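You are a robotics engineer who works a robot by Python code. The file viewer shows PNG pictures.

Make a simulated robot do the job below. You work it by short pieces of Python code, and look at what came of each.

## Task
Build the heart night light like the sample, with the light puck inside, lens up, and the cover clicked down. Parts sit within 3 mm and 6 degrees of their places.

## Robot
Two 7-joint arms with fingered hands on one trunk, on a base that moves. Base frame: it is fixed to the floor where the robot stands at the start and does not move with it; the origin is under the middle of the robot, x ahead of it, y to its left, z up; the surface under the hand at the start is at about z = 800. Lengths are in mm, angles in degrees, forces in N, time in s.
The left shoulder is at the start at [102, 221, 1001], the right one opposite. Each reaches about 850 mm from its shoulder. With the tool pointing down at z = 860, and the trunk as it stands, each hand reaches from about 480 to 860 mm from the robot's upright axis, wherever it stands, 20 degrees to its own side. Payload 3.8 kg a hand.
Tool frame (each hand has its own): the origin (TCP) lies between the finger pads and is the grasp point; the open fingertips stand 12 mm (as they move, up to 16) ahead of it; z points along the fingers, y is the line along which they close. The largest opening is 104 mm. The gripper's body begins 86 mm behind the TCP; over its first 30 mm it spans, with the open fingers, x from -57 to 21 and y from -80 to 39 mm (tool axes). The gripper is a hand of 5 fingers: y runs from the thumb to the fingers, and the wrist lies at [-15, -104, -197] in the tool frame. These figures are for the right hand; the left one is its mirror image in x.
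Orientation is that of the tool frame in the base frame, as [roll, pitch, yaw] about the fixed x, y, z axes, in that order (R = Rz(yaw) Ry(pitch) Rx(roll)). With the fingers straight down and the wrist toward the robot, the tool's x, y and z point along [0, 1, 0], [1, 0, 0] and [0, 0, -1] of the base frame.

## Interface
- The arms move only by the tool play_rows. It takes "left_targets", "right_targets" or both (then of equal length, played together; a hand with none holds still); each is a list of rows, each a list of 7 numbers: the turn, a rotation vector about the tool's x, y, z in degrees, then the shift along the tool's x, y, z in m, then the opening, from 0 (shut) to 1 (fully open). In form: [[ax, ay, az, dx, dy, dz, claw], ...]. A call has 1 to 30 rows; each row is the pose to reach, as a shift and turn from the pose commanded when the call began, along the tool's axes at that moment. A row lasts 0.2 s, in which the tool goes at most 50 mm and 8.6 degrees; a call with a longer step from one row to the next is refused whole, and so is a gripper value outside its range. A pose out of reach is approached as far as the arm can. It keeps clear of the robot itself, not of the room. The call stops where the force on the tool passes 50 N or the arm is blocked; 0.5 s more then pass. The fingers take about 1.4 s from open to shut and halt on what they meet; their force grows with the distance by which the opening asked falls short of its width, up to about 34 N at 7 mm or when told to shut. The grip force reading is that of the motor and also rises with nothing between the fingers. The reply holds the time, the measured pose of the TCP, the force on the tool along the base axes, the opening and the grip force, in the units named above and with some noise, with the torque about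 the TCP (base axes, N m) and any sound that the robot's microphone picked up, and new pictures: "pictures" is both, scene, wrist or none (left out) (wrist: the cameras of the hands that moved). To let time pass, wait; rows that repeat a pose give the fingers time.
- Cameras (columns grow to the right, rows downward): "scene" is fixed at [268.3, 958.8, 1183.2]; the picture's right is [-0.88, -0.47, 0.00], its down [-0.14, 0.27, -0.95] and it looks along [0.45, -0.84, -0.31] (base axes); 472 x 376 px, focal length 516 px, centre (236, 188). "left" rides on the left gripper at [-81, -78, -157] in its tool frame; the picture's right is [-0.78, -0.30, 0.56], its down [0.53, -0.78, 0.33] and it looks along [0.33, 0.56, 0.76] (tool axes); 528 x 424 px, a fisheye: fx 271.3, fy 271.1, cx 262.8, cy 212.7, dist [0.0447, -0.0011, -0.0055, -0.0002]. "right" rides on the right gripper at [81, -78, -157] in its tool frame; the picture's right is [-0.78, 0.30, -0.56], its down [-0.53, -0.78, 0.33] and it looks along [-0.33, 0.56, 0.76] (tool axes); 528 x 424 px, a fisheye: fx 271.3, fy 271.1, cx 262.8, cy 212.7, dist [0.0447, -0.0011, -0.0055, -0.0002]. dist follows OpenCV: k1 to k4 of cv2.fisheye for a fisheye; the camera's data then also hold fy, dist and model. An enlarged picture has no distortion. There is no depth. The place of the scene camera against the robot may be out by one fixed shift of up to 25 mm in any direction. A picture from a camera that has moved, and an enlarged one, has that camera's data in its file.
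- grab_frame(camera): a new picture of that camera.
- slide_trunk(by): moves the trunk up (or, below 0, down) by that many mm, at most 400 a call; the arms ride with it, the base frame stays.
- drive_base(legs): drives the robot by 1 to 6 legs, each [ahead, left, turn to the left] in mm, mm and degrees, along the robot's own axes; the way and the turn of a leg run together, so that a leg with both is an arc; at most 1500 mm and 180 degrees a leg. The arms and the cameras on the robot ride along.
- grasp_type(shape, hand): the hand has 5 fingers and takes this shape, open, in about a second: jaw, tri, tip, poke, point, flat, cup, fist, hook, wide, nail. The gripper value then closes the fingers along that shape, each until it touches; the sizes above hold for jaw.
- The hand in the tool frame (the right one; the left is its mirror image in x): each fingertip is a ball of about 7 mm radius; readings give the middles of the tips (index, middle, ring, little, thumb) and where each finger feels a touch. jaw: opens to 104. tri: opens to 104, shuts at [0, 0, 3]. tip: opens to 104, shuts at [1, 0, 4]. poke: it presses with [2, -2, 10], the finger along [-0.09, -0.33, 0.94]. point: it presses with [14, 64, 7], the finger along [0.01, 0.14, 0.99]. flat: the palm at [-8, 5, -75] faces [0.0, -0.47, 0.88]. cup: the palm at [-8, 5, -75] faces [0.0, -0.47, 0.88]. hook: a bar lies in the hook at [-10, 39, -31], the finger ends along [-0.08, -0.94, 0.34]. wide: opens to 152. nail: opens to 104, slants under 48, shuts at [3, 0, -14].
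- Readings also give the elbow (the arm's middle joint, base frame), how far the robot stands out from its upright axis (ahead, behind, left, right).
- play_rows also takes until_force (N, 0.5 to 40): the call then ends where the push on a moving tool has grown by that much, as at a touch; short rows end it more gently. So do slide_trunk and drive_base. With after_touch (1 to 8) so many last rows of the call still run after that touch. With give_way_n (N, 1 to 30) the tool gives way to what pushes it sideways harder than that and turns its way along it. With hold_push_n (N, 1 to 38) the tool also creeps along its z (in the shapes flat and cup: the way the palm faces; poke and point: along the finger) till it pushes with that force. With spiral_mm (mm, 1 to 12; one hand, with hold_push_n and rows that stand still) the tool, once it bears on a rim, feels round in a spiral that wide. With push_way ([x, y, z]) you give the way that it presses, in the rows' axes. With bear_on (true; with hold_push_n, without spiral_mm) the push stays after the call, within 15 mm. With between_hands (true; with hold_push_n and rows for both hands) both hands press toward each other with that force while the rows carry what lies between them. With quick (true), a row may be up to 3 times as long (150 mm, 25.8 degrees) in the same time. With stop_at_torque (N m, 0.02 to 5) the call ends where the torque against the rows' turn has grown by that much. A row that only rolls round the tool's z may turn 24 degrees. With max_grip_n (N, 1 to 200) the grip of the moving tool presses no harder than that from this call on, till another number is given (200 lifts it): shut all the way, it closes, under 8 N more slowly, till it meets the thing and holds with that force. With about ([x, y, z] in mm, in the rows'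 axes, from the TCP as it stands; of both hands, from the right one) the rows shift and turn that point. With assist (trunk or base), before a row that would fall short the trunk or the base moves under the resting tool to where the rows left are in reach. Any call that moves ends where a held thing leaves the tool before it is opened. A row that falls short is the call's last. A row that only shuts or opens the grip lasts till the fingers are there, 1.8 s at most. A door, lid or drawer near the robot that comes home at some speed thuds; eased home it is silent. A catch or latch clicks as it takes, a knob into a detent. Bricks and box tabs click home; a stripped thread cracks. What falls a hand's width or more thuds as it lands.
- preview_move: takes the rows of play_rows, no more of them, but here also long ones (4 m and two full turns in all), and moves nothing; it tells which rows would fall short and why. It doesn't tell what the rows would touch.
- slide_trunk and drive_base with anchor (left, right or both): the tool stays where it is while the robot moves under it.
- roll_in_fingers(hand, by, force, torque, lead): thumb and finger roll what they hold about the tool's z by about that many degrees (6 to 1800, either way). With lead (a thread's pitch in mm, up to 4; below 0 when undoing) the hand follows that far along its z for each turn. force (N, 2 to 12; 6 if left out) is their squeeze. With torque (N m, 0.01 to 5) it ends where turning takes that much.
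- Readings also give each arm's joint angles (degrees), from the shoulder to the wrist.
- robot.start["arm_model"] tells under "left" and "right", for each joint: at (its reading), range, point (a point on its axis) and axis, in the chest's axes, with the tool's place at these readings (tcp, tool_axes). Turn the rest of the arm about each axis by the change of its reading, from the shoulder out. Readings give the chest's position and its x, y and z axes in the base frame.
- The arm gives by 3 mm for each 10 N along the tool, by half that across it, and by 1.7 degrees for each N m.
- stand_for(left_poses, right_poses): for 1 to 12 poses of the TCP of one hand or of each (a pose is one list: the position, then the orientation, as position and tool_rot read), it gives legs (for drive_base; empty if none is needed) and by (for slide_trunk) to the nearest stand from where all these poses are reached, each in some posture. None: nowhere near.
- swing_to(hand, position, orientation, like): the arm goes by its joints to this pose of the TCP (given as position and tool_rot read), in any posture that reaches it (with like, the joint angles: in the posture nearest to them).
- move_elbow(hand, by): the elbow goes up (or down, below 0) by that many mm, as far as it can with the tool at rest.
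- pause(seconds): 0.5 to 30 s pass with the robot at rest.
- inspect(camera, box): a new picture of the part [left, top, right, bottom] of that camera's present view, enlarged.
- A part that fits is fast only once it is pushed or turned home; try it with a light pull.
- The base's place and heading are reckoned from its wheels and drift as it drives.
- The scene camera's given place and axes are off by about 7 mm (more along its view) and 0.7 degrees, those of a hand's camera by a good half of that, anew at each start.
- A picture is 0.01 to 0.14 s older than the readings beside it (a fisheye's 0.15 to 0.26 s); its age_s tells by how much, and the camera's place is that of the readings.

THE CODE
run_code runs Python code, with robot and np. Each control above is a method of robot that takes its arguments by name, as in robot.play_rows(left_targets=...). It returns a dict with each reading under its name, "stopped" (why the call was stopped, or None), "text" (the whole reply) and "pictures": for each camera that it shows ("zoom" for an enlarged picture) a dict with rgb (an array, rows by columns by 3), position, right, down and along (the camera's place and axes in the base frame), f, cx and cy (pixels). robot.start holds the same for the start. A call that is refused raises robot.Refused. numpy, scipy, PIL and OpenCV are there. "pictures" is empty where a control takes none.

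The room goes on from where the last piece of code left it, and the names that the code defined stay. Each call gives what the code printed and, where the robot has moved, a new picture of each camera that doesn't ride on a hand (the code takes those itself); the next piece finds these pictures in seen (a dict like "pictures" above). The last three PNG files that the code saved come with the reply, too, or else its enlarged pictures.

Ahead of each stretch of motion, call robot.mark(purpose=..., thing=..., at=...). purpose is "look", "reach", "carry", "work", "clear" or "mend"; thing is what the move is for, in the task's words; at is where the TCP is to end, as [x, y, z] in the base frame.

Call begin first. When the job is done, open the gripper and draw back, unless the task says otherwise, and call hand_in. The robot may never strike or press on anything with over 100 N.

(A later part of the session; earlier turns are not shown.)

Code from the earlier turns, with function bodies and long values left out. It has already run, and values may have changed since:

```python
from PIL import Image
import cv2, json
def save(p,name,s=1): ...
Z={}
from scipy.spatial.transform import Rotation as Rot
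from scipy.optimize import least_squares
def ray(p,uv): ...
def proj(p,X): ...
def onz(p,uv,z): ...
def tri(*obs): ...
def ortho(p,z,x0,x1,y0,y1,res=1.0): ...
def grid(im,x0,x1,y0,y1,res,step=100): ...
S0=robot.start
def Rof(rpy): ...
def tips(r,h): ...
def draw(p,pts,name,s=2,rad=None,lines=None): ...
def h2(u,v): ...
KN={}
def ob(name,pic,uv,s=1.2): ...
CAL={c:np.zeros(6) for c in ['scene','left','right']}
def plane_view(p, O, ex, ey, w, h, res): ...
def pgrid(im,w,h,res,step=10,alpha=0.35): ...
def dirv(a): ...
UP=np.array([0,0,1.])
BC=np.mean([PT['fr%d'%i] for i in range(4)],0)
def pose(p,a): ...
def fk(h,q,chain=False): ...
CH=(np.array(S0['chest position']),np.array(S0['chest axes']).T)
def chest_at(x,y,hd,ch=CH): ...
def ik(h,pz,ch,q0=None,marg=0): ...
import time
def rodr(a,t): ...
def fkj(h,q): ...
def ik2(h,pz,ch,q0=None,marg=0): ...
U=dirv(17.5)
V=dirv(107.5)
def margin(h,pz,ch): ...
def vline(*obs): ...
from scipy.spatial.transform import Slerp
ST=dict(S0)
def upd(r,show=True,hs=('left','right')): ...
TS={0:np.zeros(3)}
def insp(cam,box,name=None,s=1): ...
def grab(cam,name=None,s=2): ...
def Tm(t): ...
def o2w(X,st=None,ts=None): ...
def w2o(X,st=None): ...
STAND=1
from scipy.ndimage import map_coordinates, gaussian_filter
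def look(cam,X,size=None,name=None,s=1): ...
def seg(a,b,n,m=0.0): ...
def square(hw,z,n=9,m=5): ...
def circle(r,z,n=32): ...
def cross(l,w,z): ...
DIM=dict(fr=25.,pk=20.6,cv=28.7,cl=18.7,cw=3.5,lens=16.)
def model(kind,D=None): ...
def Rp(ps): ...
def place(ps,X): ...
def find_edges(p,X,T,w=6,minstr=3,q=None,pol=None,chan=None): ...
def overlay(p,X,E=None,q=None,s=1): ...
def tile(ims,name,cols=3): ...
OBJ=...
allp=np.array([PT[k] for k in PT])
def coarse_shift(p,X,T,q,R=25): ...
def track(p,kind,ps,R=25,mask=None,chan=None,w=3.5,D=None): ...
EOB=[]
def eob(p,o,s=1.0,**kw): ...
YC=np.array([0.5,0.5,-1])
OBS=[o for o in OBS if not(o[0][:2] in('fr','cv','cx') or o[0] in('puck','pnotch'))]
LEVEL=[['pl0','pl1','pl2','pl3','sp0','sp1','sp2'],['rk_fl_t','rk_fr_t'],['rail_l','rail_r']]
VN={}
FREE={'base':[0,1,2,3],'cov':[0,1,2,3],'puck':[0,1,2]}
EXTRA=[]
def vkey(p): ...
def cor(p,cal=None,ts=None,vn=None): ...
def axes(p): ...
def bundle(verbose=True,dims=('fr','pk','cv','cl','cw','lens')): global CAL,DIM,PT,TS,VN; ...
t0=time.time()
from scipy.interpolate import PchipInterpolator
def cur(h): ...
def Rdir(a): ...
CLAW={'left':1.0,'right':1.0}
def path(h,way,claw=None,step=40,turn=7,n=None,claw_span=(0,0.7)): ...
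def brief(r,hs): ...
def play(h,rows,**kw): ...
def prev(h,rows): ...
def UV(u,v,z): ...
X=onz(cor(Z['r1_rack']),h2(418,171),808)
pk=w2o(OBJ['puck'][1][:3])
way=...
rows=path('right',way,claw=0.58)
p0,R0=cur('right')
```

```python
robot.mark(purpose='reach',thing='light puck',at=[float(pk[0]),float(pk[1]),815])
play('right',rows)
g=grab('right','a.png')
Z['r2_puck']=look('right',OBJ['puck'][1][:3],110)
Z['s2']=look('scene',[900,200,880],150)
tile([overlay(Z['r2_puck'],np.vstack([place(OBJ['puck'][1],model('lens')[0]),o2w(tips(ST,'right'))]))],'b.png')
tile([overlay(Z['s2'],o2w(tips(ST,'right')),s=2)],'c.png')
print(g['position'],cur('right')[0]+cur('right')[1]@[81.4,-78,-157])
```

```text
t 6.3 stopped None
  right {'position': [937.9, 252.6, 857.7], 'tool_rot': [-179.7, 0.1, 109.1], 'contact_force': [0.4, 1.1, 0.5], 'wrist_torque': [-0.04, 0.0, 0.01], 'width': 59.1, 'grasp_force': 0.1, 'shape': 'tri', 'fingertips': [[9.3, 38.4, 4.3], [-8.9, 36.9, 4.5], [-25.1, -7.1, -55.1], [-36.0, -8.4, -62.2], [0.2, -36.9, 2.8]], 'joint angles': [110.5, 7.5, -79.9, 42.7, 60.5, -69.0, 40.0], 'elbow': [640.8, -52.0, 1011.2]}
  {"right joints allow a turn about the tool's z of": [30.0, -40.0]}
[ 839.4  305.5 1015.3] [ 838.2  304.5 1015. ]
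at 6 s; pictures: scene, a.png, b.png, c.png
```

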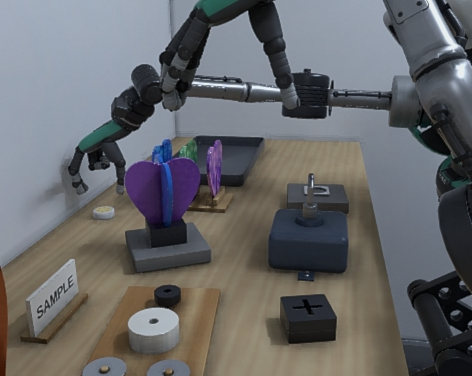

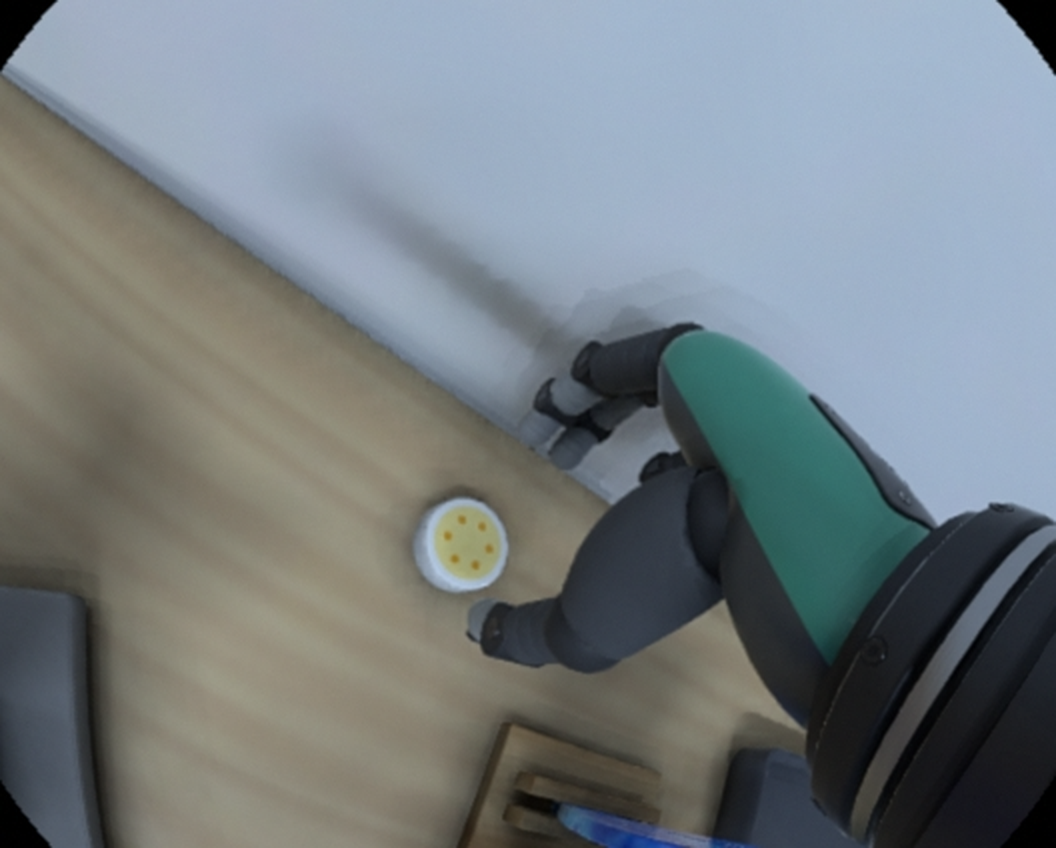

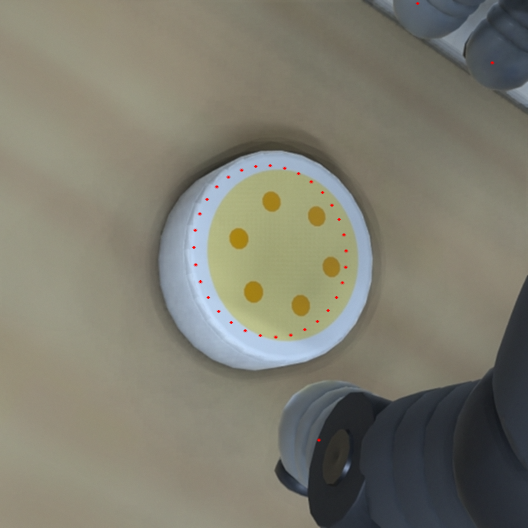

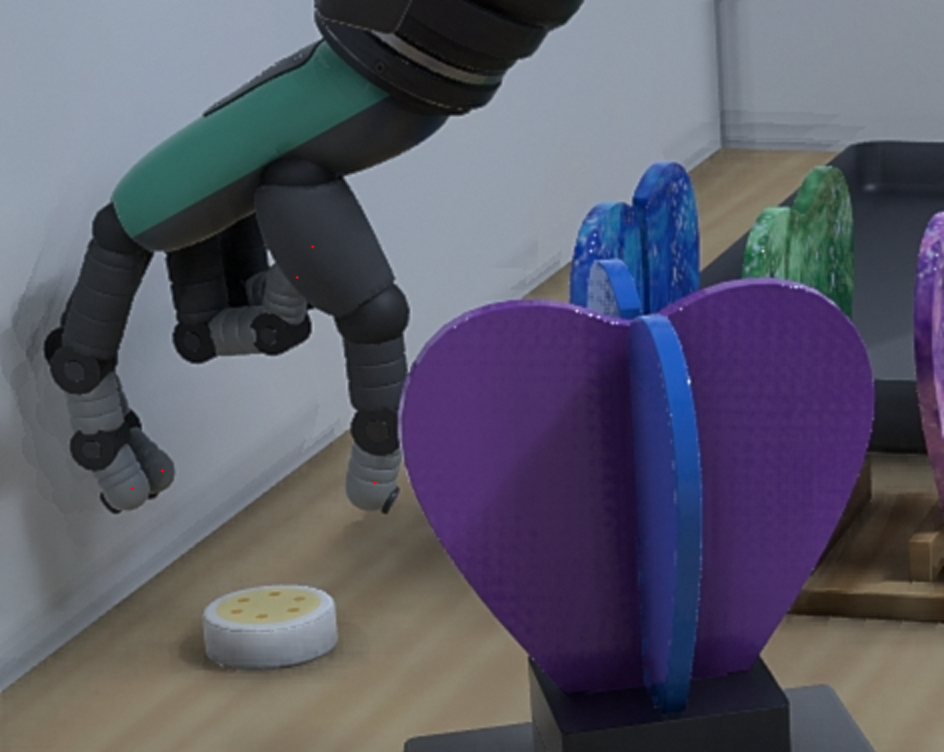

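```python
MNT={}
for h,sg in(('left',-1),('right',1)):
    M=np.array([[-0.777,0.2958*sg,-0.5558*sg],[-0.5338*sg,-0.7775,0.3325],[-0.3337*sg,0.5551,0.762]]).T
    u,s_,vt=np.linalg.svd(M); MNT[h]=(u@vt,np.array([81.3*sg,-78.1,-157.3]))
def tool_w(p,S=None):
    cal={p['cam']:np.zeros(6)}
    q=cor(p,cal,S['ts'] if S else None,S['vn'] if S else None); M,t=MNT[p['cam']]
    R=axes(q)@M.T; return q['position']-R@t,R
def rpy(R): return Rot.from_matrix(R).as_euler('xyz',degrees=True)
def in_cam_tool(p,Xt):
    # world point of a tool-frame point, for the stand and view of picture p
    o,R=tool_w(p); return o+np.array(Xt)@R.T
TOB=[] # (picture, hand picture giving the pose, tool point, uv, sigma)
def add_tip(p,hp,Xt,uv,s):
    TOB.append((p,hp,np.array(Xt,float),np.array(uv,float),s))
def tipres(S):
    r=[]
    for p,hp,Xt,uv,s in TOB:
        o,R=tool_w(hp,S); r.append((proj(cor(p,S['cal'],S['ts'],S['vn']),o+R@Xt)[0]-uv)/s)
    return np.concatenate(r) if r else np.zeros(1)
EXTRA[:]=[tipres]
ft=np.array(ST['right_fingertips'])
hp=Z['r2_puck']
add_tip(hp,hp,ft[1],(498,57),3); add_tip(hp,hp,ft[0],(426,5),4)
add_tip(Z['s2'],hp,ft[0],h2(128,488),1.5); add_tip(Z['s2'],hp,ft[1],h2(153,472),1.5); add_tip(Z['s2'],hp,ft[4],h2(371,487),1.5)
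eob(hp,'puck',chan=YC,R=18)
Z['r2_rack']=look('right',[890,150,830],110)
Z['r2_sample']=look('right',[800,320,822],110)
bundle()
S_={'cal':CAL,'ts':TS,'vn':VN}; print(tipres(S_))
o,R=tool_w(hp); print('tool',o,rpy(R),'read',o2w(cur('right')[0]),'puck in tool',(OBJ['puck'][1][:3]-o)@R)
save(Z['r2_rack'],'a.png',2)
```

```text
{'scene': array([-0.22, -0.34,  0.64,  1.9 , 18.66, -4.33]), 'left': array([-0.06, -0.42,  0.11,  3.71, -1.41,  5.94]), 'right': array([ 0.16, -0.29,  0.23, -0.27,  0.86, -2.12])}
{0: array([0., 0., 0.]), 1: array([ 4.04, -0.7 , -0.11])}
{'fr': 24.96, 'pk': 20.68, 'cv': 29.12, 'cl': 18.76, 'cw': 3.58, 'lens': 16.0}
{'base': array([594.9 ,   0.28, 829.4 ,  22.11,   0.  ,   0.  ]), 'cov': array([450.55, 435.59, 828.98,  34.55,   0.  ,   0.  ]), 'puck': array([943.29, 253.06, 813.59,   0.  ,   0.  ,   0.  ])}
[('pl0', 'left', 0, array([-2.48, -2.6 ])), ('sp1', 'left', 0, array([-4.29, -3.36])), ('base', 'right', 0, 68, 0.19), ('base', 'left', 0, 68, 0.28), ('base', 'right', 1, 68, 0.17), ('base', 'scene', 1, 49, 0.21), ('puck', 'right', 0, 32, 0.16), ('puck', 'left', 0, 32, 0.16), ('puck', 'right', 1, 32, 0.14), ('puck', 'left', 1, 32, 0.15), ('puck', 'scene', 1, 32, 0.13), ('cov', 'left', 1, 70, 0.61), ('cov', 'scene', 0, 57, 0.47), ('cov', 'left', 0, 40, 0.59), ('puck', 'right', 1, 32, 0.08)]
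{('left', 0, np.float64(398.4), np.float64(241.2), np.float64(1245.1)): array([ 0.04,  0.01, -0.02, -0.11, -0.1 , -0.63]), ('left', 1, np.float64(469.7), np.float64(389.2), np.float64(1247.3)): array([-0.04, -0.02,  0.02,  0.2 ,  0.05,  1.88]), ('right', 0, np.float64(420.7), np.float64(-4.5), np.float64(1234.0)): array([ 0.03, -0.01,  0.01,  0.77,  0.43, -0.3 ]), ('right', 1, np.float64(580.7), np.float64(170.3), np.float64(1235.8)): array([-0.1 ,  0.04, -0.01,  0.3 ,  0.43,  0.2 ]), ('right', 1, np.float64(839.4), np.float64(305.5), np.float64(1015.3)): array([ 0.01, -0.02,  0.01, -0.52, -0.09, -0.14])}
[-0.1 -0.1 -0.6 -1.9 -0.8  0.9  0.9  0.3 -0.9 -0.6]
tool [943.7 253.2 857.7] [-179.8    0.   109.1] read [942.4 251.3 857.7] puck in tool [ 0.  -0.2 44.1]
at 6 s; pictures: a.png
```

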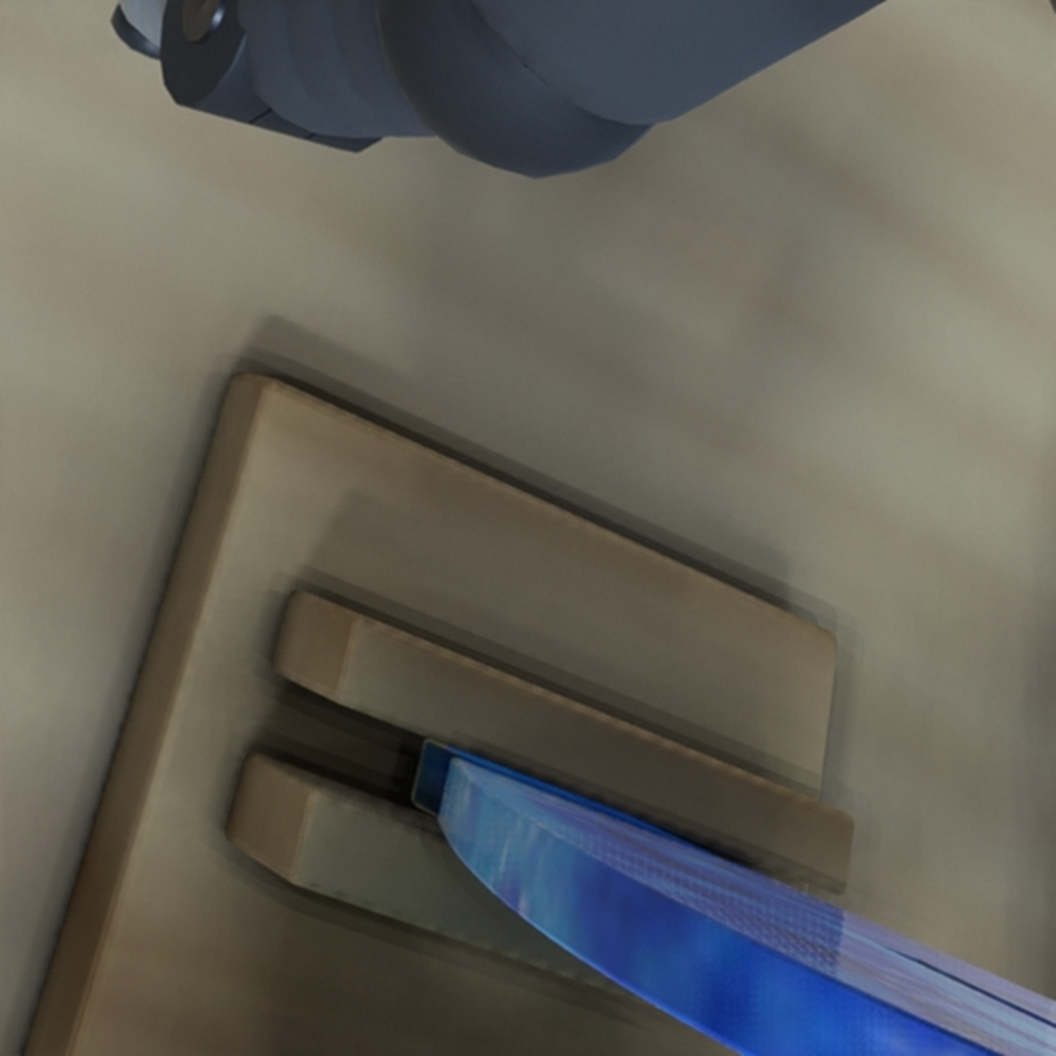

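```python
def lin(h,d,n,claw=None,rot=(0,0,0)):
    v=np.minimum(1,np.minimum((np.arange(n)+0.8)/1.6,(n-np.arange(n)-0.4)/2.0)); c=np.cumsum(v)/v.sum()
    c0=CLAW[h]; c1=c0 if claw is None else claw
    return [[*(np.array(rot,float)*k).tolist(),*(np.array(d,float)*k/1000).tolist(),float(c0+(c1-c0)*(i+1)/n)] for i,k in enumerate(c)]
rows=lin('right',[0,-0.2,44.2],5,claw=0.5)
rows+=[rows[-1][:6]+[0.0]]
play('right',rows,max_grip_n=14)
Z['r3_puck']=look('right',OBJ['puck'][1][:3],120); Z['s3']=look('scene',OBJ['puck'][1][:3],79)
tile([overlay(Z[k],np.vstack([place(OBJ['puck'][1],model('lens')[0]),in_cam_tool(Z['r3_puck'],ST['right_fingertips'])]),s=1.5 if 0 else 2) for k in['r3_puck','s3']],'a.png')
```

```text
t 8.9 stopped None
  right {'position': [938.0, 254.2, 813.6], 'tool_rot': [-179.6, 0.2, 109.1], 'contact_force': [-0.8, -0.8, 0.6], 'wrist_torque': [0.0, -0.02, 0.0], 'width': 34.0, 'grasp_force': 11.9, 'shape': 'tri', 'fingertips': [[8.6, 23.8, 4.3], [-9.7, 23.0, 4.3], [-25.5, -7.1, -57.2], [-37.0, -8.6, -63.6], [0.0, -24.7, 2.8]], 'touch': [[6.4, 18.8, 3.3], [-5.7, 18.2, 3.5], None, None, [0.4, -18.9, 3.0]], 'joint angles': [106.3, 8.4, -80.6, 44.5, 57.8, -65.8, 42.2], 'elbow': [640.5, -54.1, 991.0]}
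  {"right joints allow a turn about the tool's z of": [30.0, -40.0]}
at 9 s; pictures: scene
```

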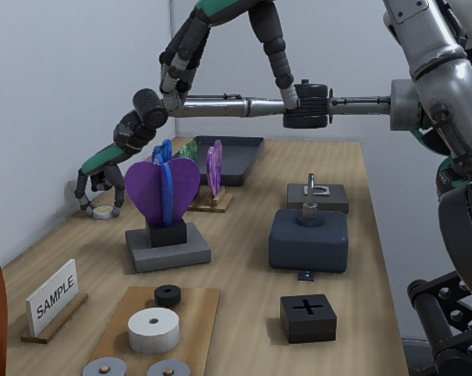

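View /workdir/runs/start0/a.png

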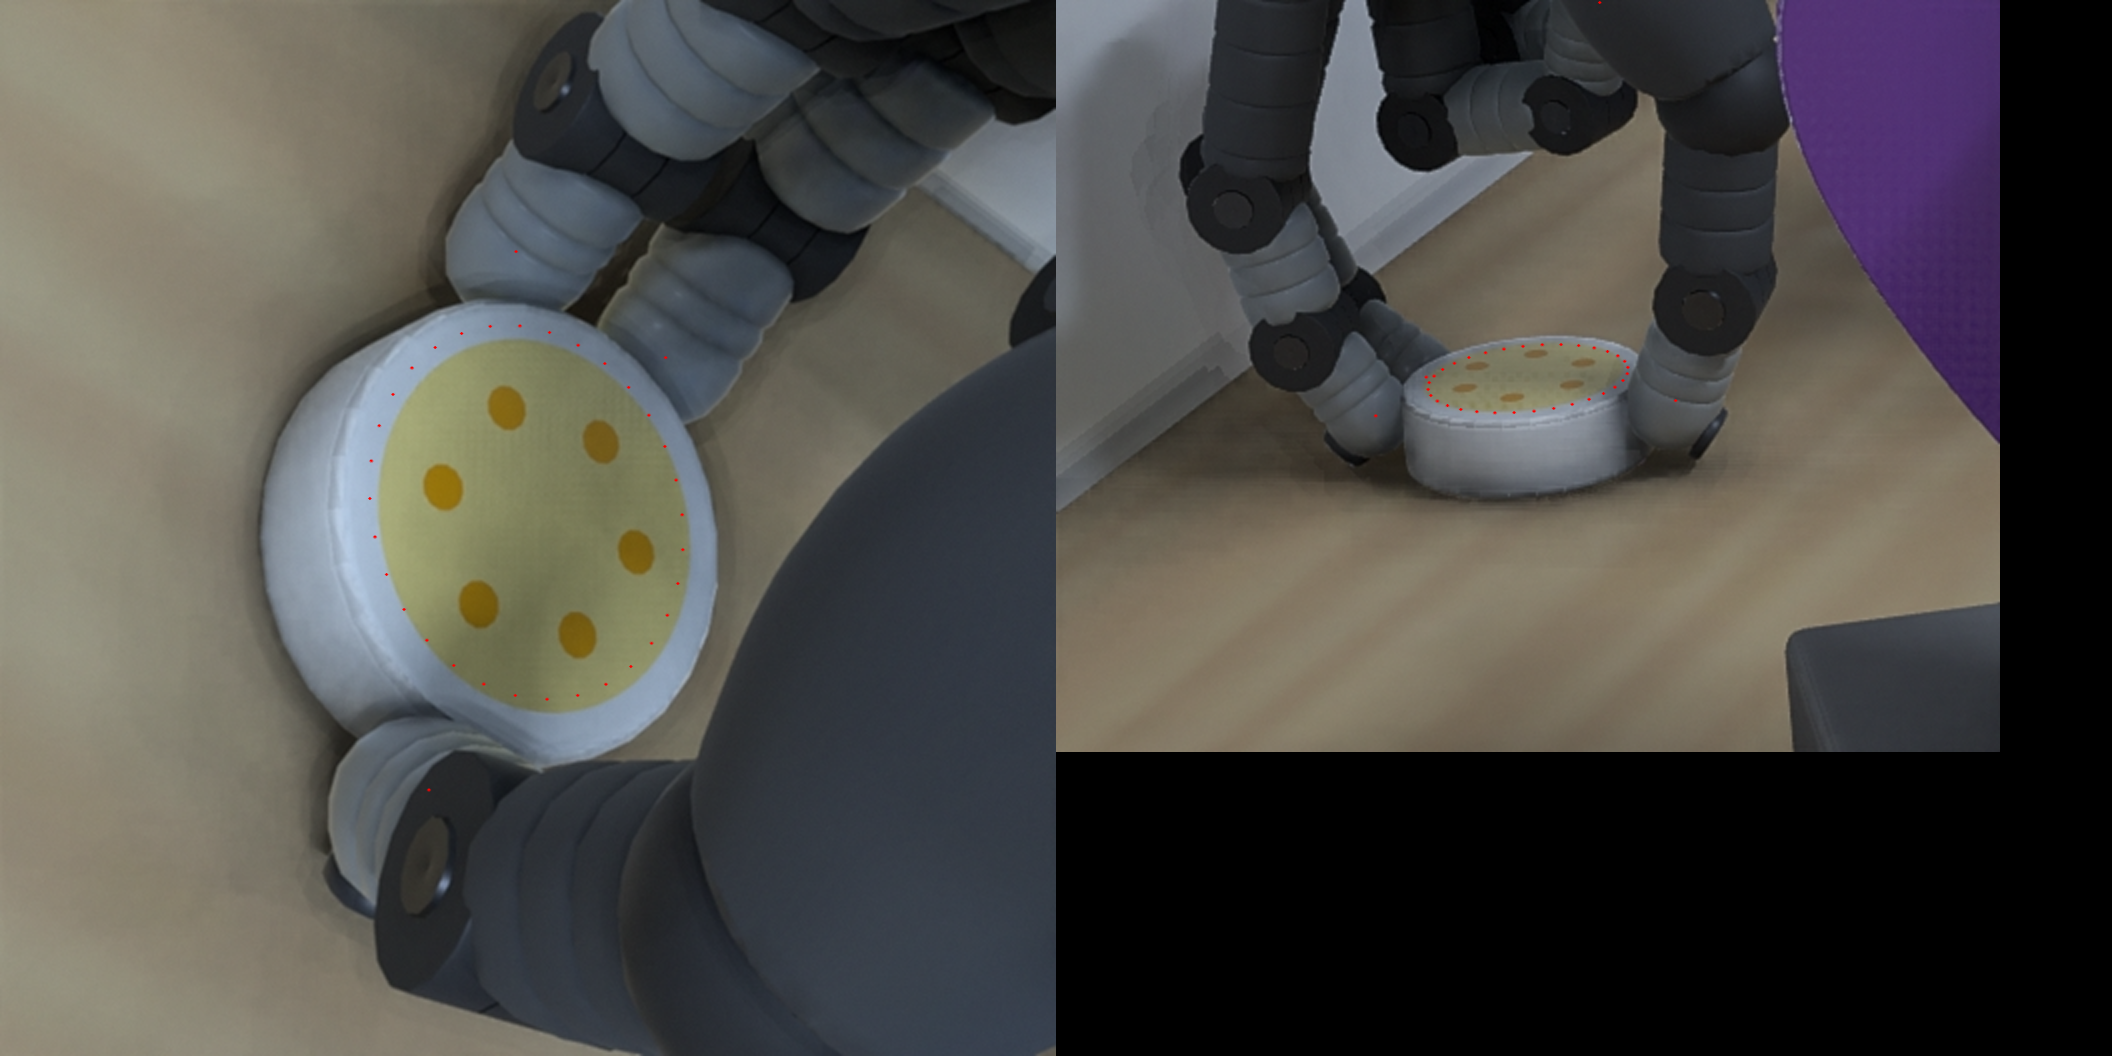

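```python
def chest_now(): return (np.array(ST['chest position']),np.array(ST['chest axes']).T)
def sim(h,poses,ch,q=None,n=6):
    q=np.array(ST[h+'_joint angles'] if q is None else q,float); out=[]
    x,R,_,_=fkj(h,q); p0=ch[0]+ch[1]@x; R0=ch[1]@R
    for p1,R1 in poses:
        sl=Slerp([0,1],Rot.from_matrix([R0,R1])); tr=[]
        for k in np.arange(1,n+1)/n:
            q,e,ps=ik2(h,[*(p0+(np.array(p1)-p0)*k),*sl(k).as_euler('xyz',degrees=True)],ch,q0=q); tr.append(ps)
        out.append((q.copy(),e,tr)); p0,R0=np.array(p1),R1
    return out
def segd(a,b,X):
    t=np.clip((X-a)@(b-a)/((b-a)@(b-a)),0,1); return np.linalg.norm(a+t*(b-a)-X)
SP=np.array([521,245,939.])
S2=(118,-26,17.5); ch2=chest_at(*S2,(CH[0]+[0,2.3,0],CH[1]))
def show(h,poses,ch,q=None):
    o=sim(h,poses,ch,q)
    for (q,e,tr),(p,R) in zip(o,poses):
        print(np.array(p),round(rpy(R)[2]-90),'e',round(e,1),q,'elbow',tr[-1][3],'spindle',round(min(min(segd(t[3],t[5],SP),segd(t[1],t[3],SP)) for t in tr)))
    return o[-1][0]
for a in(22,45):
    print('right',a); q=show('right',[([850,150,985],Rdir(22)),([594,0,900],Rdir(a)),([594,0,838],Rdir(a)),([700,0,980],Rdir(20)),([884,130,960],Rdir(18)),([884,130,905],Rdir(18)),([884,130,1040],Rdir(18)),([594,0,1000],Rdir(22)),([594,0,935],Rdir(22)),([780,70,960],Rdir(18)),([780,70,905],Rdir(18)),([594,0,1065],Rdir(112)),([594,0,935],Rdir(112))],ch2)
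for a,b in[(34.6,22),(-55.4,-68),(-55.4,22),(34.6,-68)]:
    print('left',a,b); show('left',[([450,435,900],Rdir(a)),([450,435,822],Rdir(a)),([480,380,990],Rdir(a)),([570,130,990],Rdir(b)),([594,0,900],Rdir(b)),([594,0,845],Rdir(b))],ch2)
```

```text
right 22
[850 150 985] 22 e 0.0 [120.5   9.6 -73.7  46.4  66.2 -79.4  31.3] elbow [ 559.3 -138.3 1066.8] spindle 298
[594   0 900] 22 e 0.0 [109.2  57.4 -69.7 136.8  69.5 -93.3  71.3] elbow [ 523.  -370.4 1011.4] spindle 318
[594   0 838] 22 e 0.0 [102.5  59.5 -76.  139.8  58.6 -87.9  73.8] elbow [ 517.  -378.7  987.9] spindle 314
[700   0 980] 20 e 0.0 [116.   50.2 -67.6 110.8  72.9 -94.   54.2] elbow [ 538.9 -339.9 1036.8] spindle 321
[884 130 960] 18 e 0.0 [118.8   8.1 -74.3  38.7  64.5 -75.9  29.6] elbow [ 559.2 -130.3 1058.1] spindle 352
[884 130 905] 18 e 0.0 [113.2  12.2 -76.2  46.7  62.4 -72.6  34.4] elbow [ 568.  -149.1 1028.8] spindle 338
[ 884  130 1040] 18 e 5.0 [129.6  -5.7 -71.6  10.9  67.5 -76.6  16.1] elbow [ 517.9  -70.3 1110.3] spindle 344
[ 594    0 1000] 22 e 204.3 [ 138.3  -13.7 -147.     2.   147.8 -115.     6.8] elbow [ 499.8  -46.4 1115.9] spindle 337
[594   0 935] 22 e 222.4 [ 129.8  -15.  -147.     2.   145.2 -115.     8.1] elbow [ 509.7  -36.6 1076. ] spindle 299
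[780  70 960] 18 e 154.7 [ 132.1  -12.  -147.     2.   142.  -115.    14.4] elbow [ 514.9  -50.3 1088.3] spindle 306
[780  70 905] 18 e 173.3 [ 127.1  -12.9 -147.     2.   140.  -115.    16. ] elbow [ 518.8  -44.4 1064.1] spindle 302
[ 594    0 1065] -248 e 156.2 [ 138.3   -3.3 -120.3    2.   164.  -115.   -65.3] elbow [ 516.5  -85.7 1129.4] spindle 335
[594   0 935] -248 e 173.5 [ 121.3   -3.9 -124.7    2.   164.  -115.   -75.2] elbow [ 541.3  -76.3 1045.9] spindle 335
right 45
[850 150 985] 22 e 0.0 [120.5   9.6 -73.7  46.4  66.2 -79.4  31.3] elbow [ 559.3 -138.3 1066.8] spindle 298
[594   0 900] 45 e 0.0 [104.5  64.1 -65.3 135.1  78.  -79.   43.8] elbow [ 501.7 -398.  1000.7] spindle 336
[594   0 838] 45 e 0.0 [ 97.4  66.6 -70.8 138.1  67.6 -72.3  45.5] elbow [ 492.5 -407.2  981.5] spindle 343
[700   0 980] 20 e 0.0 [114.5  49.8 -65.9 110.8  72.1 -94.9  53.9] elbow [ 540.5 -338.1 1032.4] spindle 347
[884 130 960] 18 e 0.0 [118.3   8.  -72.9  38.7  63.2 -76.3  29.4] elbow [ 559.4 -129.8 1056.4] spindle 351
[884 130 905] 18 e 0.0 [112.6  12.  -74.8  46.7  61.1 -73.   34.1] elbow [ 568.1 -148.5 1026.6] spindle 338
[ 884  130 1040] 18 e 5.0 [129.4  -5.7 -70.3  10.9  66.2 -76.7  16. ] elbow [ 517.9  -70.3 1110.3] spindle 344
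[ 594    0 1000] 22 e 204.3 [ 138.3  -13.7 -147.     2.   147.8 -115.     6.8] elbow [ 499.8  -46.4 1115.9] spindle 337
[594   0 935] 22 e 222.4 [ 129.8  -15.  -147.     2.   145.2 -115.     8.1] elbow [ 509.7  -36.6 1076. ] spindle 299
[780  70 960] 18 e 154.7 [ 132.1  -12.  -147.     2.   142.  -115.    14.4] elbow [ 514.9  -50.3 1088.3] spindle 306
[780  70 905] 18 e 173.3 [ 127.1  -12.9 -147.     2.   140.  -115.    16. ] elbow [ 518.8  -44.4 1064.1] spindle 302
[ 594    0 1065] -248 e 156.2 [ 138.3   -3.3 -120.3    2.   164.  -115.   -65.3] elbow [ 516.5  -85.7 1129.4] spindle 335
[594   0 935] -248 e 173.5 [ 121.3   -3.9 -124.7    2.   164.  -115.   -75.2] elbow [ 541.3  -76.3 1045.9] spindle 335
left 34.6 22
[450 435 900] 35 e 0.0 [ 75.6  99.5 -37.8 136.7  76.4 -79.2  58.6] elbow [  48.7  491.1 1036.3] spindle 270
[450 435 822] 35 e 0.0 [ 69.  102.5 -48.3 140.1  63.6 -67.2  65.6] elbow [  42.5  488.  1042. ] spindle 233
[480 380 990] 35 e 0.0 [  91.1   67.1  -32.   128.7   72.3 -114.1   61.4] elbow [192.6 507.1 984.8] spindle 235
[570 130 990] 22 e 0.0 [ 117.    24.5  -64.3  114.4   69.5 -113.9   83.6] elbow [ 378.9  391.5 1051.5] spindle 200
[594   0 900] 22 e 0.0 [ 113.1    2.7  -77.3  103.5   59.6 -109.    96.1] elbow [ 431.   291.1 1028. ] spindle 128
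[594   0 845] 22 e 0.0 [ 108.7    3.8  -83.   105.7   54.9 -105.3   99.2] elbow [ 431.   296.1 1002.5] spindle 106
left -55.4 -68
[450 435 900] -55 e 0.0 [ 64.8  90.2 -29.9 107.7 124.7 -82.7 -52.5] elbow [  86.9  504.3 1008.8] spindle 346
[450 435 822] -55 e 0.0 [ 58.2  94.3 -38.1 110.4 125.3 -69.9 -61. ] elbow [  75.1  501.1 1017.8] spindle 318
[480 380 990] -55 e 0.0 [  84.4   67.9  -27.2  104.6  114.3 -100.2  -30.4] elbow [184.9 507.4 973.2] spindle 317
[570 130 990] -68 e 0.0 [100.1  28.9 -46.9 101.5  99.  -93.5 -12.3] elbow [365.3 413.9 979.1] spindle 176
[594   0 900] -68 e 0.0 [ 95.8  14.1 -60.2  99.5  84.1 -80.9  -5.2] elbow [406.3 347.5 948.9] spindle 85
[594   0 845] -68 e 0.0 [ 90.4  16.3 -63.9 101.7  79.9 -76.3  -6.8] elbow [395.3 354.6 920.8] spindle 59
left -55.4 22
[450 435 900] -55 e 0.0 [ 64.8  90.2 -29.9 107.7 124.7 -82.7 -52.5] elbow [  86.9  504.3 1008.8] spindle 346
[450 435 822] -55 e 0.0 [ 58.2  94.3 -38.1 110.4 125.3 -69.9 -61. ] elbow [  75.1  501.1 1017.8] spindle 318
[480 380 990] -55 e 0.0 [  84.4   67.9  -27.2  104.6  114.3 -100.2  -30.4] elbow [184.9 507.4 973.2] spindle 317
[570 130 990] 22 e 0.0 [ 115.7   23.9  -63.1  114.4   68.5 -115.    83.1] elbow [ 381.4  389.7 1046.2] spindle 196
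[594   0 900] 22 e 0.0 [ 111.9    2.5  -76.4  103.5   58.4 -110.    95.5] elbow [ 431.8  290.  1022.4] spindle 124
[594   0 845] 22 e 0.0 [ 107.5    3.6  -82.1  105.7   53.8 -106.2   98.5] elbow [431.2 295.4 996.8] spindle 103
left 34.6 -68
[450 435 900] 35 e 0.0 [ 75.6  99.5 -37.8 136.7  76.4 -79.2  58.6] elbow [  48.7  491.1 1036.3] spindle 270
[450 435 822] 35 e 0.0 [ 69.  102.5 -48.3 140.1  63.6 -67.2  65.6] elbow [  42.5  488.  1042. ] spindle 233
[480 380 990] 35 e 0.0 [  91.1   67.1  -32.   128.7   72.3 -114.1   61.4] elbow [192.6 507.1 984.8] spindle 235
[570 130 990] -68 e 0.0 [ 96.1  25.2 -41.5 101.5  94.9 -98.  -11.8] elbow [374.2 400.7 961.4] spindle 163
[594   0 900] -68 e 0.0 [ 91.5  11.5 -55.6  99.5  79.9 -85.3  -5.9] elbow [407.5 335.2 929.1] spindle 75
[594   0 845] -68 e 0.0 [ 85.8  13.9 -59.2 101.7  75.9 -80.7  -7.8] elbow [394.1 342.8 900.2] spindle 55
at 9 s; pictures: none, as the robot has not moved
```

```python
s2=UV(114,-65,0); print(s2)
ch2=chest_at(s2[0],s2[1],21.5,(CH[0]+[0,2.3,0],CH[1]))
q=show('right',[([800,120,985],Rdir(22)),([594,0,900],Rdir(50)),([594,0,838],Rdir(50)),([700,0,980],Rdir(20)),([884,130,960],Rdir(18)),([884,130,905],Rdir(18)),([884,130,1035],Rdir(18)),([750,60,1035],Rdir(20)),([594,0,1000],Rdir(22)),([594,0,935],Rdir(22)),([780,70,960],Rdir(18)),([780,70,905],Rdir(18)),([594,0,1065],Rdir(112)),([594,0,935],Rdir(112))],ch2)
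show('left',[([450,435,900],Rdir(34.6)),([450,435,822],Rdir(34.6)),([480,380,990],Rdir(34.6)),([570,130,990],Rdir(22)),([594,0,900],Rdir(22)),([594,0,845],Rdir(22))],ch2)
xy=np.array(ST['robot x, y, heading']); d=w2o(s2)-[xy[0],xy[1],0]; leg=[float(d@dirv(xy[2])),float(d@dirv(xy[2]+90)),0]; print(leg,d)
hover=w2o([*OBJ['base'][1][:2],880])-d; print(hover,hover@U,hover@V)
p0,R0=cur('right')
way=[(p0+[0,0,70],None),(w2o(UV(945,-45,955)),None),(w2o(UV(850,-70,982)),Rdir(26)),(w2o(UV(735,-115,968)),Rdir(40)),(hover,Rdir(50))]
rows=path('right',way); prev('right',rows)
print(np.array([[ (p0+R0@np.array(r[3:6])*1000)@a for a in(U,V,UP)] for r in rows]))
```

```text
[128.3 -27.7   0. ]
[800 120 985] 22 e 0.0 [118.4  30.2 -72.9  79.4  66.6 -87.7  45.6] elbow [ 591.7 -212.3 1052.6] spindle 281
[594   0 900] 50 e 0.0 [104.7  72.5 -64.4 139.   82.5 -76.1  39.5] elbow [ 508.4 -404.3 1004.6] spindle 342
[594   0 838] 50 e 0.0 [ 97.5  75.3 -70.4 142.1  71.4 -68.6  41.1] elbow [ 498.4 -413.4  989.8] spindle 349
[700   0 980] 20 e 0.0 [114.6  56.5 -64.9 116.   73.7 -96.4  56.2] elbow [ 556.1 -340.5 1030.8] spindle 352
[884 130 960] 18 e 0.0 [116.8  19.1 -73.1  53.1  62.3 -80.   35.6] elbow [ 590.5 -155.2 1047.7] spindle 363
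[884 130 905] 18 e 0.0 [111.4  22.2 -74.8  59.1  60.2 -76.2  39.5] elbow [ 595.3 -169.7 1020.2] spindle 345
[ 884  130 1035] 18 e 0.0 [125.3  11.4 -71.2  37.9  64.4 -83.5  27.7] elbow [ 572.6 -120.7 1091.4] spindle 352
[ 750   60 1035] 20 e 0.0 [120.7  39.5 -66.2  93.2  70.4 -98.5  49.5] elbow [ 582.6 -261.3 1061.3] spindle 392
[ 594    0 1000] 22 e 0.0 [ 118.1   56.   -58.2  130.7   83.6 -105.7   69.2] elbow [ 554.  -340.5 1044.8] spindle 388
[594   0 935] 22 e 0.0 [110.7  60.9 -62.5 138.4  76.1 -99.1  71.9] elbow [ 545.4 -359.4 1019. ] spindle 356
[780  70 960] 18 e 0.0 [113.   40.4 -69.5  94.   64.1 -91.2  52. ] elbow [ 587.5 -263.2 1027.7] spindle 339
[780  70 905] 18 e 0.0 [107.8  43.  -72.   98.3  60.6 -86.5  55.1] elbow [ 585.7 -274.9 1004.6] spindle 321
[ 594    0 1065] -248 e 0.0 [ 113.2   50.2  -48.9  100.1  123.5 -100.2  -24.9] elbow [ 568.4 -315.8 1034.5] spindle 353
[594   0 935] -248 e 0.0 [ 96.   61.7 -51.9 115.5 117.6 -86.  -32.9] elbow [ 541.7 -364.8  982.3] spindle 408
[450 435 900] 35 e 0.0 [ 75.3  90.8 -36.2 135.7  73.5 -84.   57.8] elbow [  56.8  497.9 1012.7] spindle 270
[450 435 822] 35 e 0.0 [ 67.4  95.1 -45.3 139.   62.  -71.3  64. ] elbow [  43.4  493.2 1019.1] spindle 233
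[480 380 990] 35 e 0.0 [  93.6   61.8  -35.   127.5   71.  -114.4   61. ] elbow [193.3 505.6 982.9] spindle 235
[570 130 990] 22 e 0.0 [ 116.4   19.9  -63.8  113.1   68.5 -113.7   82.6] elbow [ 374.1  389.2 1049.8] spindle 201
[594   0 900] 22 e 0.0 [ 112.8   -1.5  -76.9  102.1   58.9 -108.6   95. ] elbow [ 424.7  289.5 1026.5] spindle 131
[594   0 845] 22 e 0.0 [ 108.4   -0.5  -82.8  104.4   54.4 -104.9   98.1] elbow [ 424.6  294.7 1001.2] spindle 110
[-80.45324752739026, -21.117272290892632, 0] [-67.1 -49.1   0. ]
[658.   50.1 880. ] 642.5847177160708 -150.07852090047112
15 rows; every row is in reach
right fingertips at the last pose, as now bent (base frame): [[665.0, 73.0, 874.0], [679.0, 62.0, 874.0], [672.0, 28.0, 935.0], [680.0, 20.0, 942.0], [641.0, 31.0, 875.0]]
[[ 971.   -39.6  829. ]
 [ 971.   -39.6  863.8]
 [ 968.6  -39.8  902.2]
 [ 954.5  -40.9  938. ]
 [ 926.9  -45.1  963.5]
 [ 891.4  -54.1  975.8]
 [ 854.9  -64.8  981.7]
 [ 818.4  -77.3  981.1]
 [ 782.6  -91.5  977.5]
 [ 747.4 -106.1  971.6]
 [ 713.2 -120.2  960.8]
 [ 684.6 -132.1  938. ]
 [ 661.  -142.   909.1]
 [ 647.4 -148.   888.1]
 [ 642.6 -150.1  880. ]]
at 9 s; pictures: scene
```

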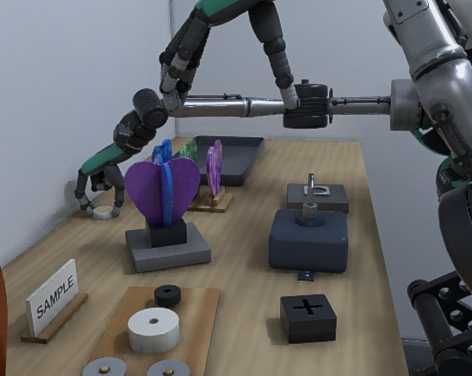

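```python
robot.mark(purpose='carry',thing='light puck',at=[591.,1.,838.])
r=play('right',rows)
if r['stopped'] is None:
    r=upd(robot.drive_base(legs=[leg]),False); brief(r,['right','left']); print(r['robot x, y, heading'])
    STAND=2; TS[2]=TS[1].copy()
    grab('right','a.png'); grab('left','b.png')
```

```text
t 12.2 stopped stopped in row 15 (right hand): the held thing left the tool; the commanded pose is now the measured one
  right {'position': [674.1, 65.0, 909.0], 'tool_rot': [179.2, 0.4, 137.7], 'contact_force': [0.4, 0.5, 0.1], 'wrist_torque': [-0.06, 0.01, 0.03], 'width': 9.6, 'grasp_force': 0.1, 'shape': 'tri', 'fingertips': [[8.1, 13.2, 4.3], [-7.2, 11.4, 3.7], [-25.4, -7.0, -56.6], [-35.3, -8.5, -61.7], [0.7, -13.2, 2.6]], 'joint angles': [104.3, 66.7, -63.7, 134.7, 78.9, -78.8, 42.1], 'elbow': [585.9, -335.6, 1002.9]}
  {"right joints allow a turn about the tool's z of": [150.0, -200.0], 'heard': 'thud', 'stopped in row 15 (right hand)': 'the held thing left the tool; the commanded pose is now the measured one'}
at 12 s; pictures: scene
```

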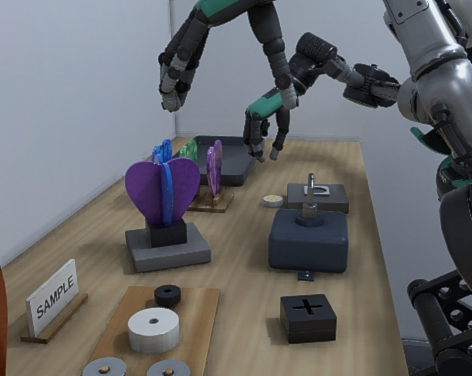

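```python
g=grab('right','a.png')
Z['s4']=insp('scene',[240,165,330,237],'b.png',2)
Z['s4b']=insp('scene',[146,132,246,217],'c.png',2)
```

```text
at 12 s; pictures: a.png, b.png, c.png
```

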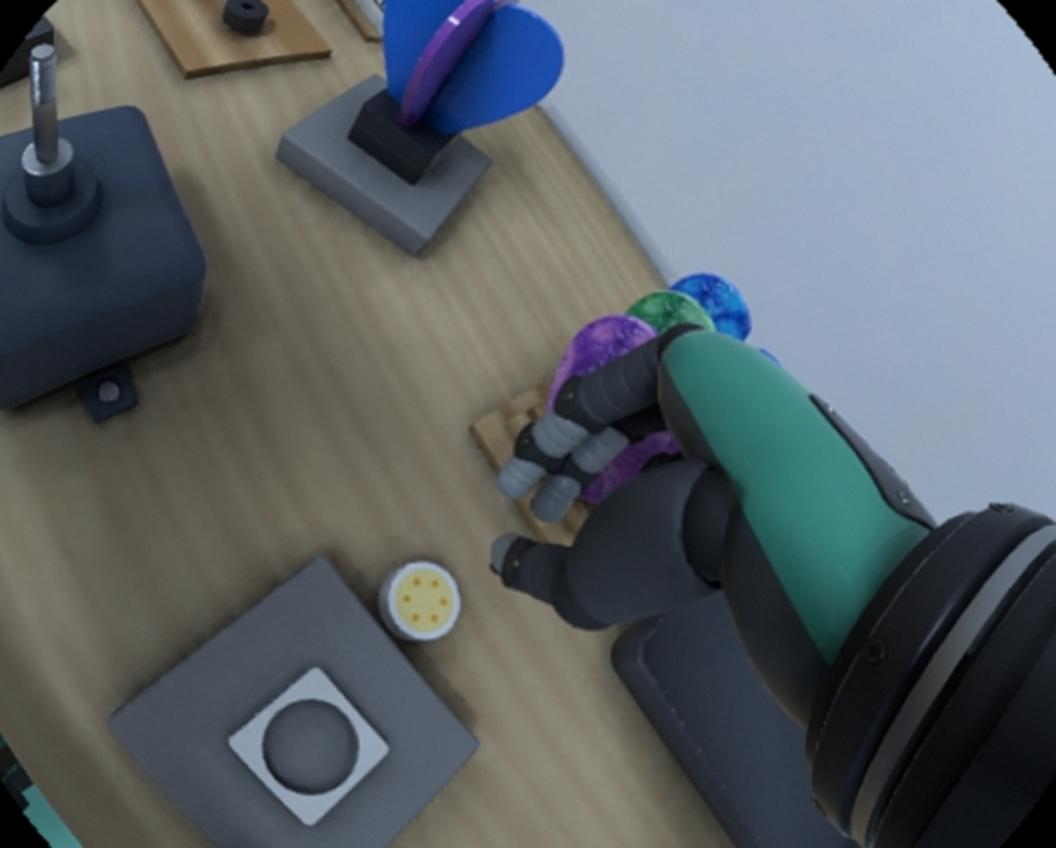

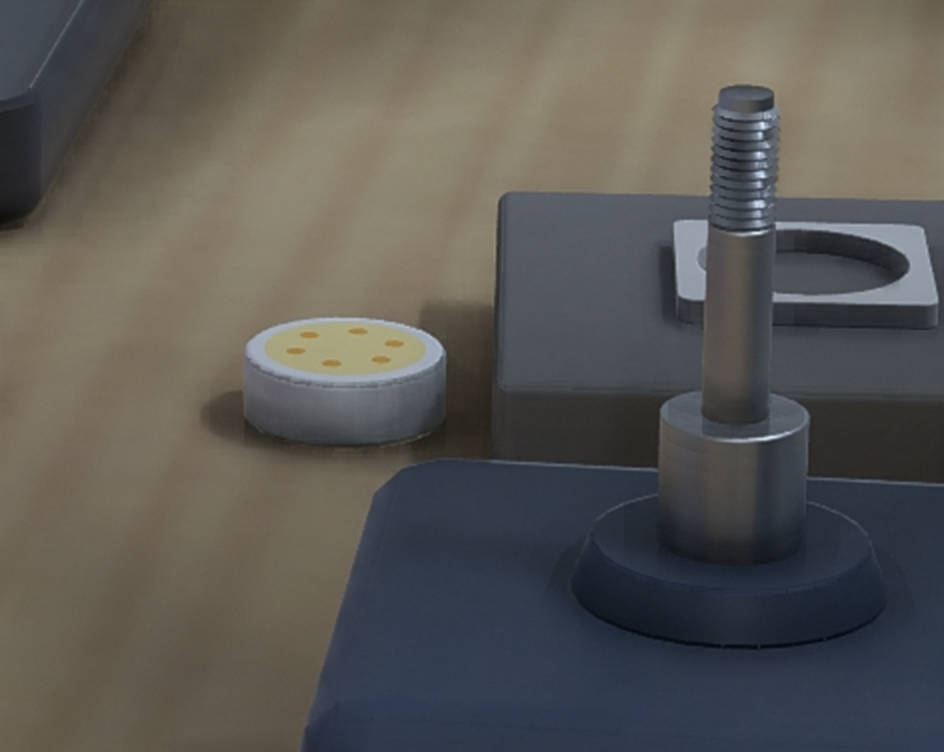

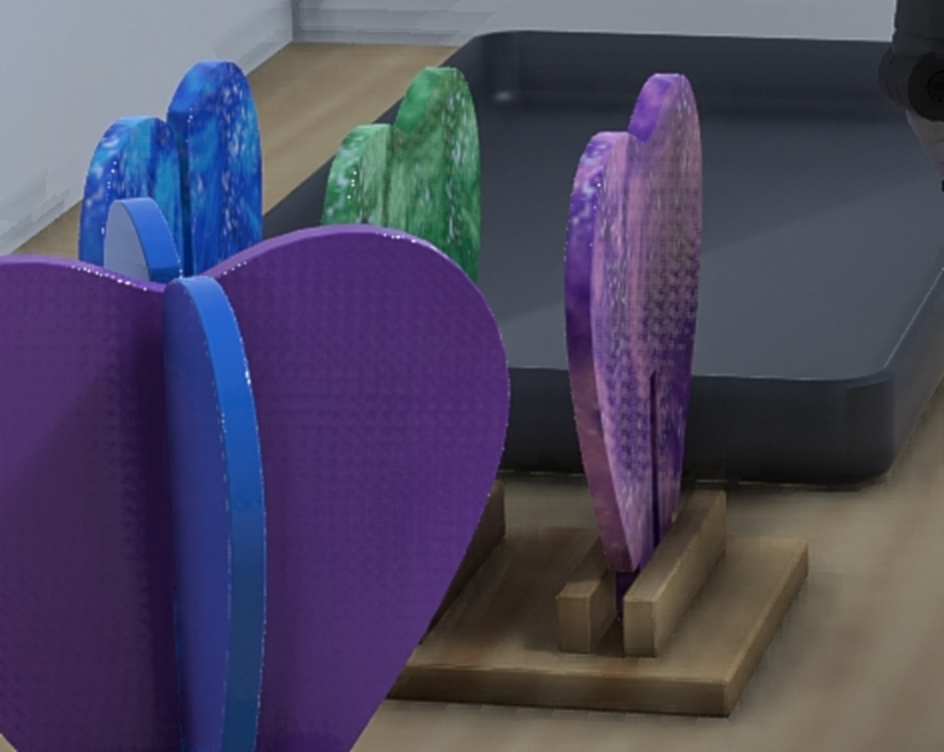

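```python
CLAW['right']=0.1
X=tri((cor(g),h2(423,600)),(cor(Z['s4']),h2(345,347))); print(X)
OBJ['puck2']=('lens',np.array([*X[0][:2],813.5,0,0,0])); FREE['puck2']=[0,1,2]
Z['r4_puck']=look('right',OBJ['puck2'][1][:3]); Z['r4_base']=look('right',OBJ['base'][1][:3],100)
Z['s4_puck']=look('scene',OBJ['puck2'][1][:3],60); Z['l4_puck']=look('left',OBJ['puck2'][1][:3],60)
n0=len(EOB)
eob(Z['r4_puck'],'puck2',chan=YC,R=18); eob(Z['s4_puck'],'puck2',chan=YC,R=14); eob(Z['r4_base'],'base')
bundle()
tile([overlay(p,place(OBJ[o][1],model(OBJ[o][0])[0]),E) for p,o,E,s in EOB[n0:]],'a.png',3)
b=OBJ['base'][1]; d=OBJ['puck2'][1][:3]-b[:3]; print('puck vs base',d@dirv(22.1),d@dirv(112.1))
o,R=tool_w(Z['r4_puck']); print('tool',o,rpy(R),'read',o2w(cur('right')[0]))
pk=w2o(OBJ['puck2'][1][:3])
show('right',[(pk+[0,0,45],Rdir(105)),(pk,Rdir(105)),(w2o(b[:3])+[0,0,30],Rdir(112)),(w2o(b[:3])+[0,0,10],Rdir(112))],chest_now())
```

```text
(array([673.3,  44.4, 813.2]), [0.2, 0.2])
{'scene': array([-0.22, -0.36,  0.64,  2.27, 18.78, -4.34]), 'left': array([-0.08, -0.43,  0.09,  3.82, -1.58,  5.85]), 'right': array([ 0.17, -0.26,  0.17, -0.44,  0.72, -2.48])}
{0: array([0., 0., 0.]), 1: array([ 3.62, -0.42, -0.14])}
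{'fr': 24.94, 'pk': 20.7, 'cv': 29.13, 'cl': 18.76, 'cw': 3.58, 'lens': 16.01}
{'base': array([595.05,   0.25, 829.27,  22.15,   0.  ,   0.  ]), 'cov': array([450.44, 435.65, 828.92,  34.57,   0.  ,   0.  ]), 'puck': array([943.2 , 253.28, 813.62,   0.  ,   0.  ,   0.  ]), 'puck2': array([673.97,  43.69, 812.59,   0.  ,   0.  ,   0.  ])}
[('pl0', 'left', 0, array([-2.45, -2.54])), ('sp1', 'left', 0, array([-4.04, -3.27])), ('base', 'right', 0, 68, 0.17), ('base', 'left', 0, 68, 0.33), ('base', 'right', 1, 68, 0.16), ('base', 'scene', 1, 49, 0.25), ('puck', 'right', 0, 32, 0.15), ('puck', 'left', 0, 32, 0.16), ('puck', 'right', 1, 32, 0.14), ('puck', 'left', 1, 32, 0.16), ('puck', 'scene', 1, 32, 0.14), ('cov', 'left', 1, 70, 0.62), ('cov', 'scene', 0, 57, 0.48), ('cov', 'left', 0, 40, 0.6), ('puck', 'right', 1, 32, 0.13), ('puck2', 'right', 1, 32, 0.09), ('puck2', 'scene', 1, 32, 0.31), ('base', 'right', 1, 68, 0.26)]
{('left', 0, np.float64(398.4), np.float64(241.2), np.float64(1245.1)): array([ 0.04,  0.  , -0.01, -0.17, -0.06, -0.63]), ('left', 1, np.float64(469.7), np.float64(389.2), np.float64(1247.3)): array([-0.04, -0.01,  0.01,  0.28,  0.  ,  1.91]), ('right', 0, np.float64(420.7), np.float64(-4.5), np.float64(1234.0)): array([ 0.03, -0.  ,  0.02,  0.87,  0.49, -0.21]), ('right', 1, np.float64(559.4), np.float64(60.1), np.float64(1063.9)): array([-0.  , -0.01,  0.01, -0.17, -0.18, -0.74]), ('right', 1, np.float64(580.7), np.float64(170.3), np.float64(1235.8)): array([-0.08,  0.05, -0.03,  0.4 ,  0.5 ,  0.75]), ('right', 1, np.float64(839.4), np.float64(305.5), np.float64(1015.3)): array([ 0.01, -0.02,  0.01, -0.43, -0.19,  0.  ])}
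puck vs base 89.47000791349866 10.561469423404395
tool [677.4  63.8 908.7] [179.1   0.3 137.5] read [677.9  64.4 909. ]
[670.2  44.3 857.6] -255 e 0.0 [ 93.3  68.9 -63.4 119.6 111.8 -72.3 -34.9] elbow [ 579.7 -345.   979.7] spindle 339
[670.2  44.3 812.6] -255 e 0.0 [ 88.8  70.  -66.4 120.4 108.3 -67.1 -37.8] elbow [ 574.4 -349.3  969.7] spindle 361
[591.4   0.7 859.3] -248 e 0.0 [ 91.5  83.4 -60.8 135.5 120.4 -70.6 -40.3] elbow [ 525.8 -392.1  997.8] spindle 362
[591.4   0.7 839.3] -248 e 0.0 [ 89.3  84.1 -62.7 136.1 118.1 -68.1 -41.9] elbow [ 523.  -393.9  995.6] spindle 371
at 12 s; pictures: a.png
```

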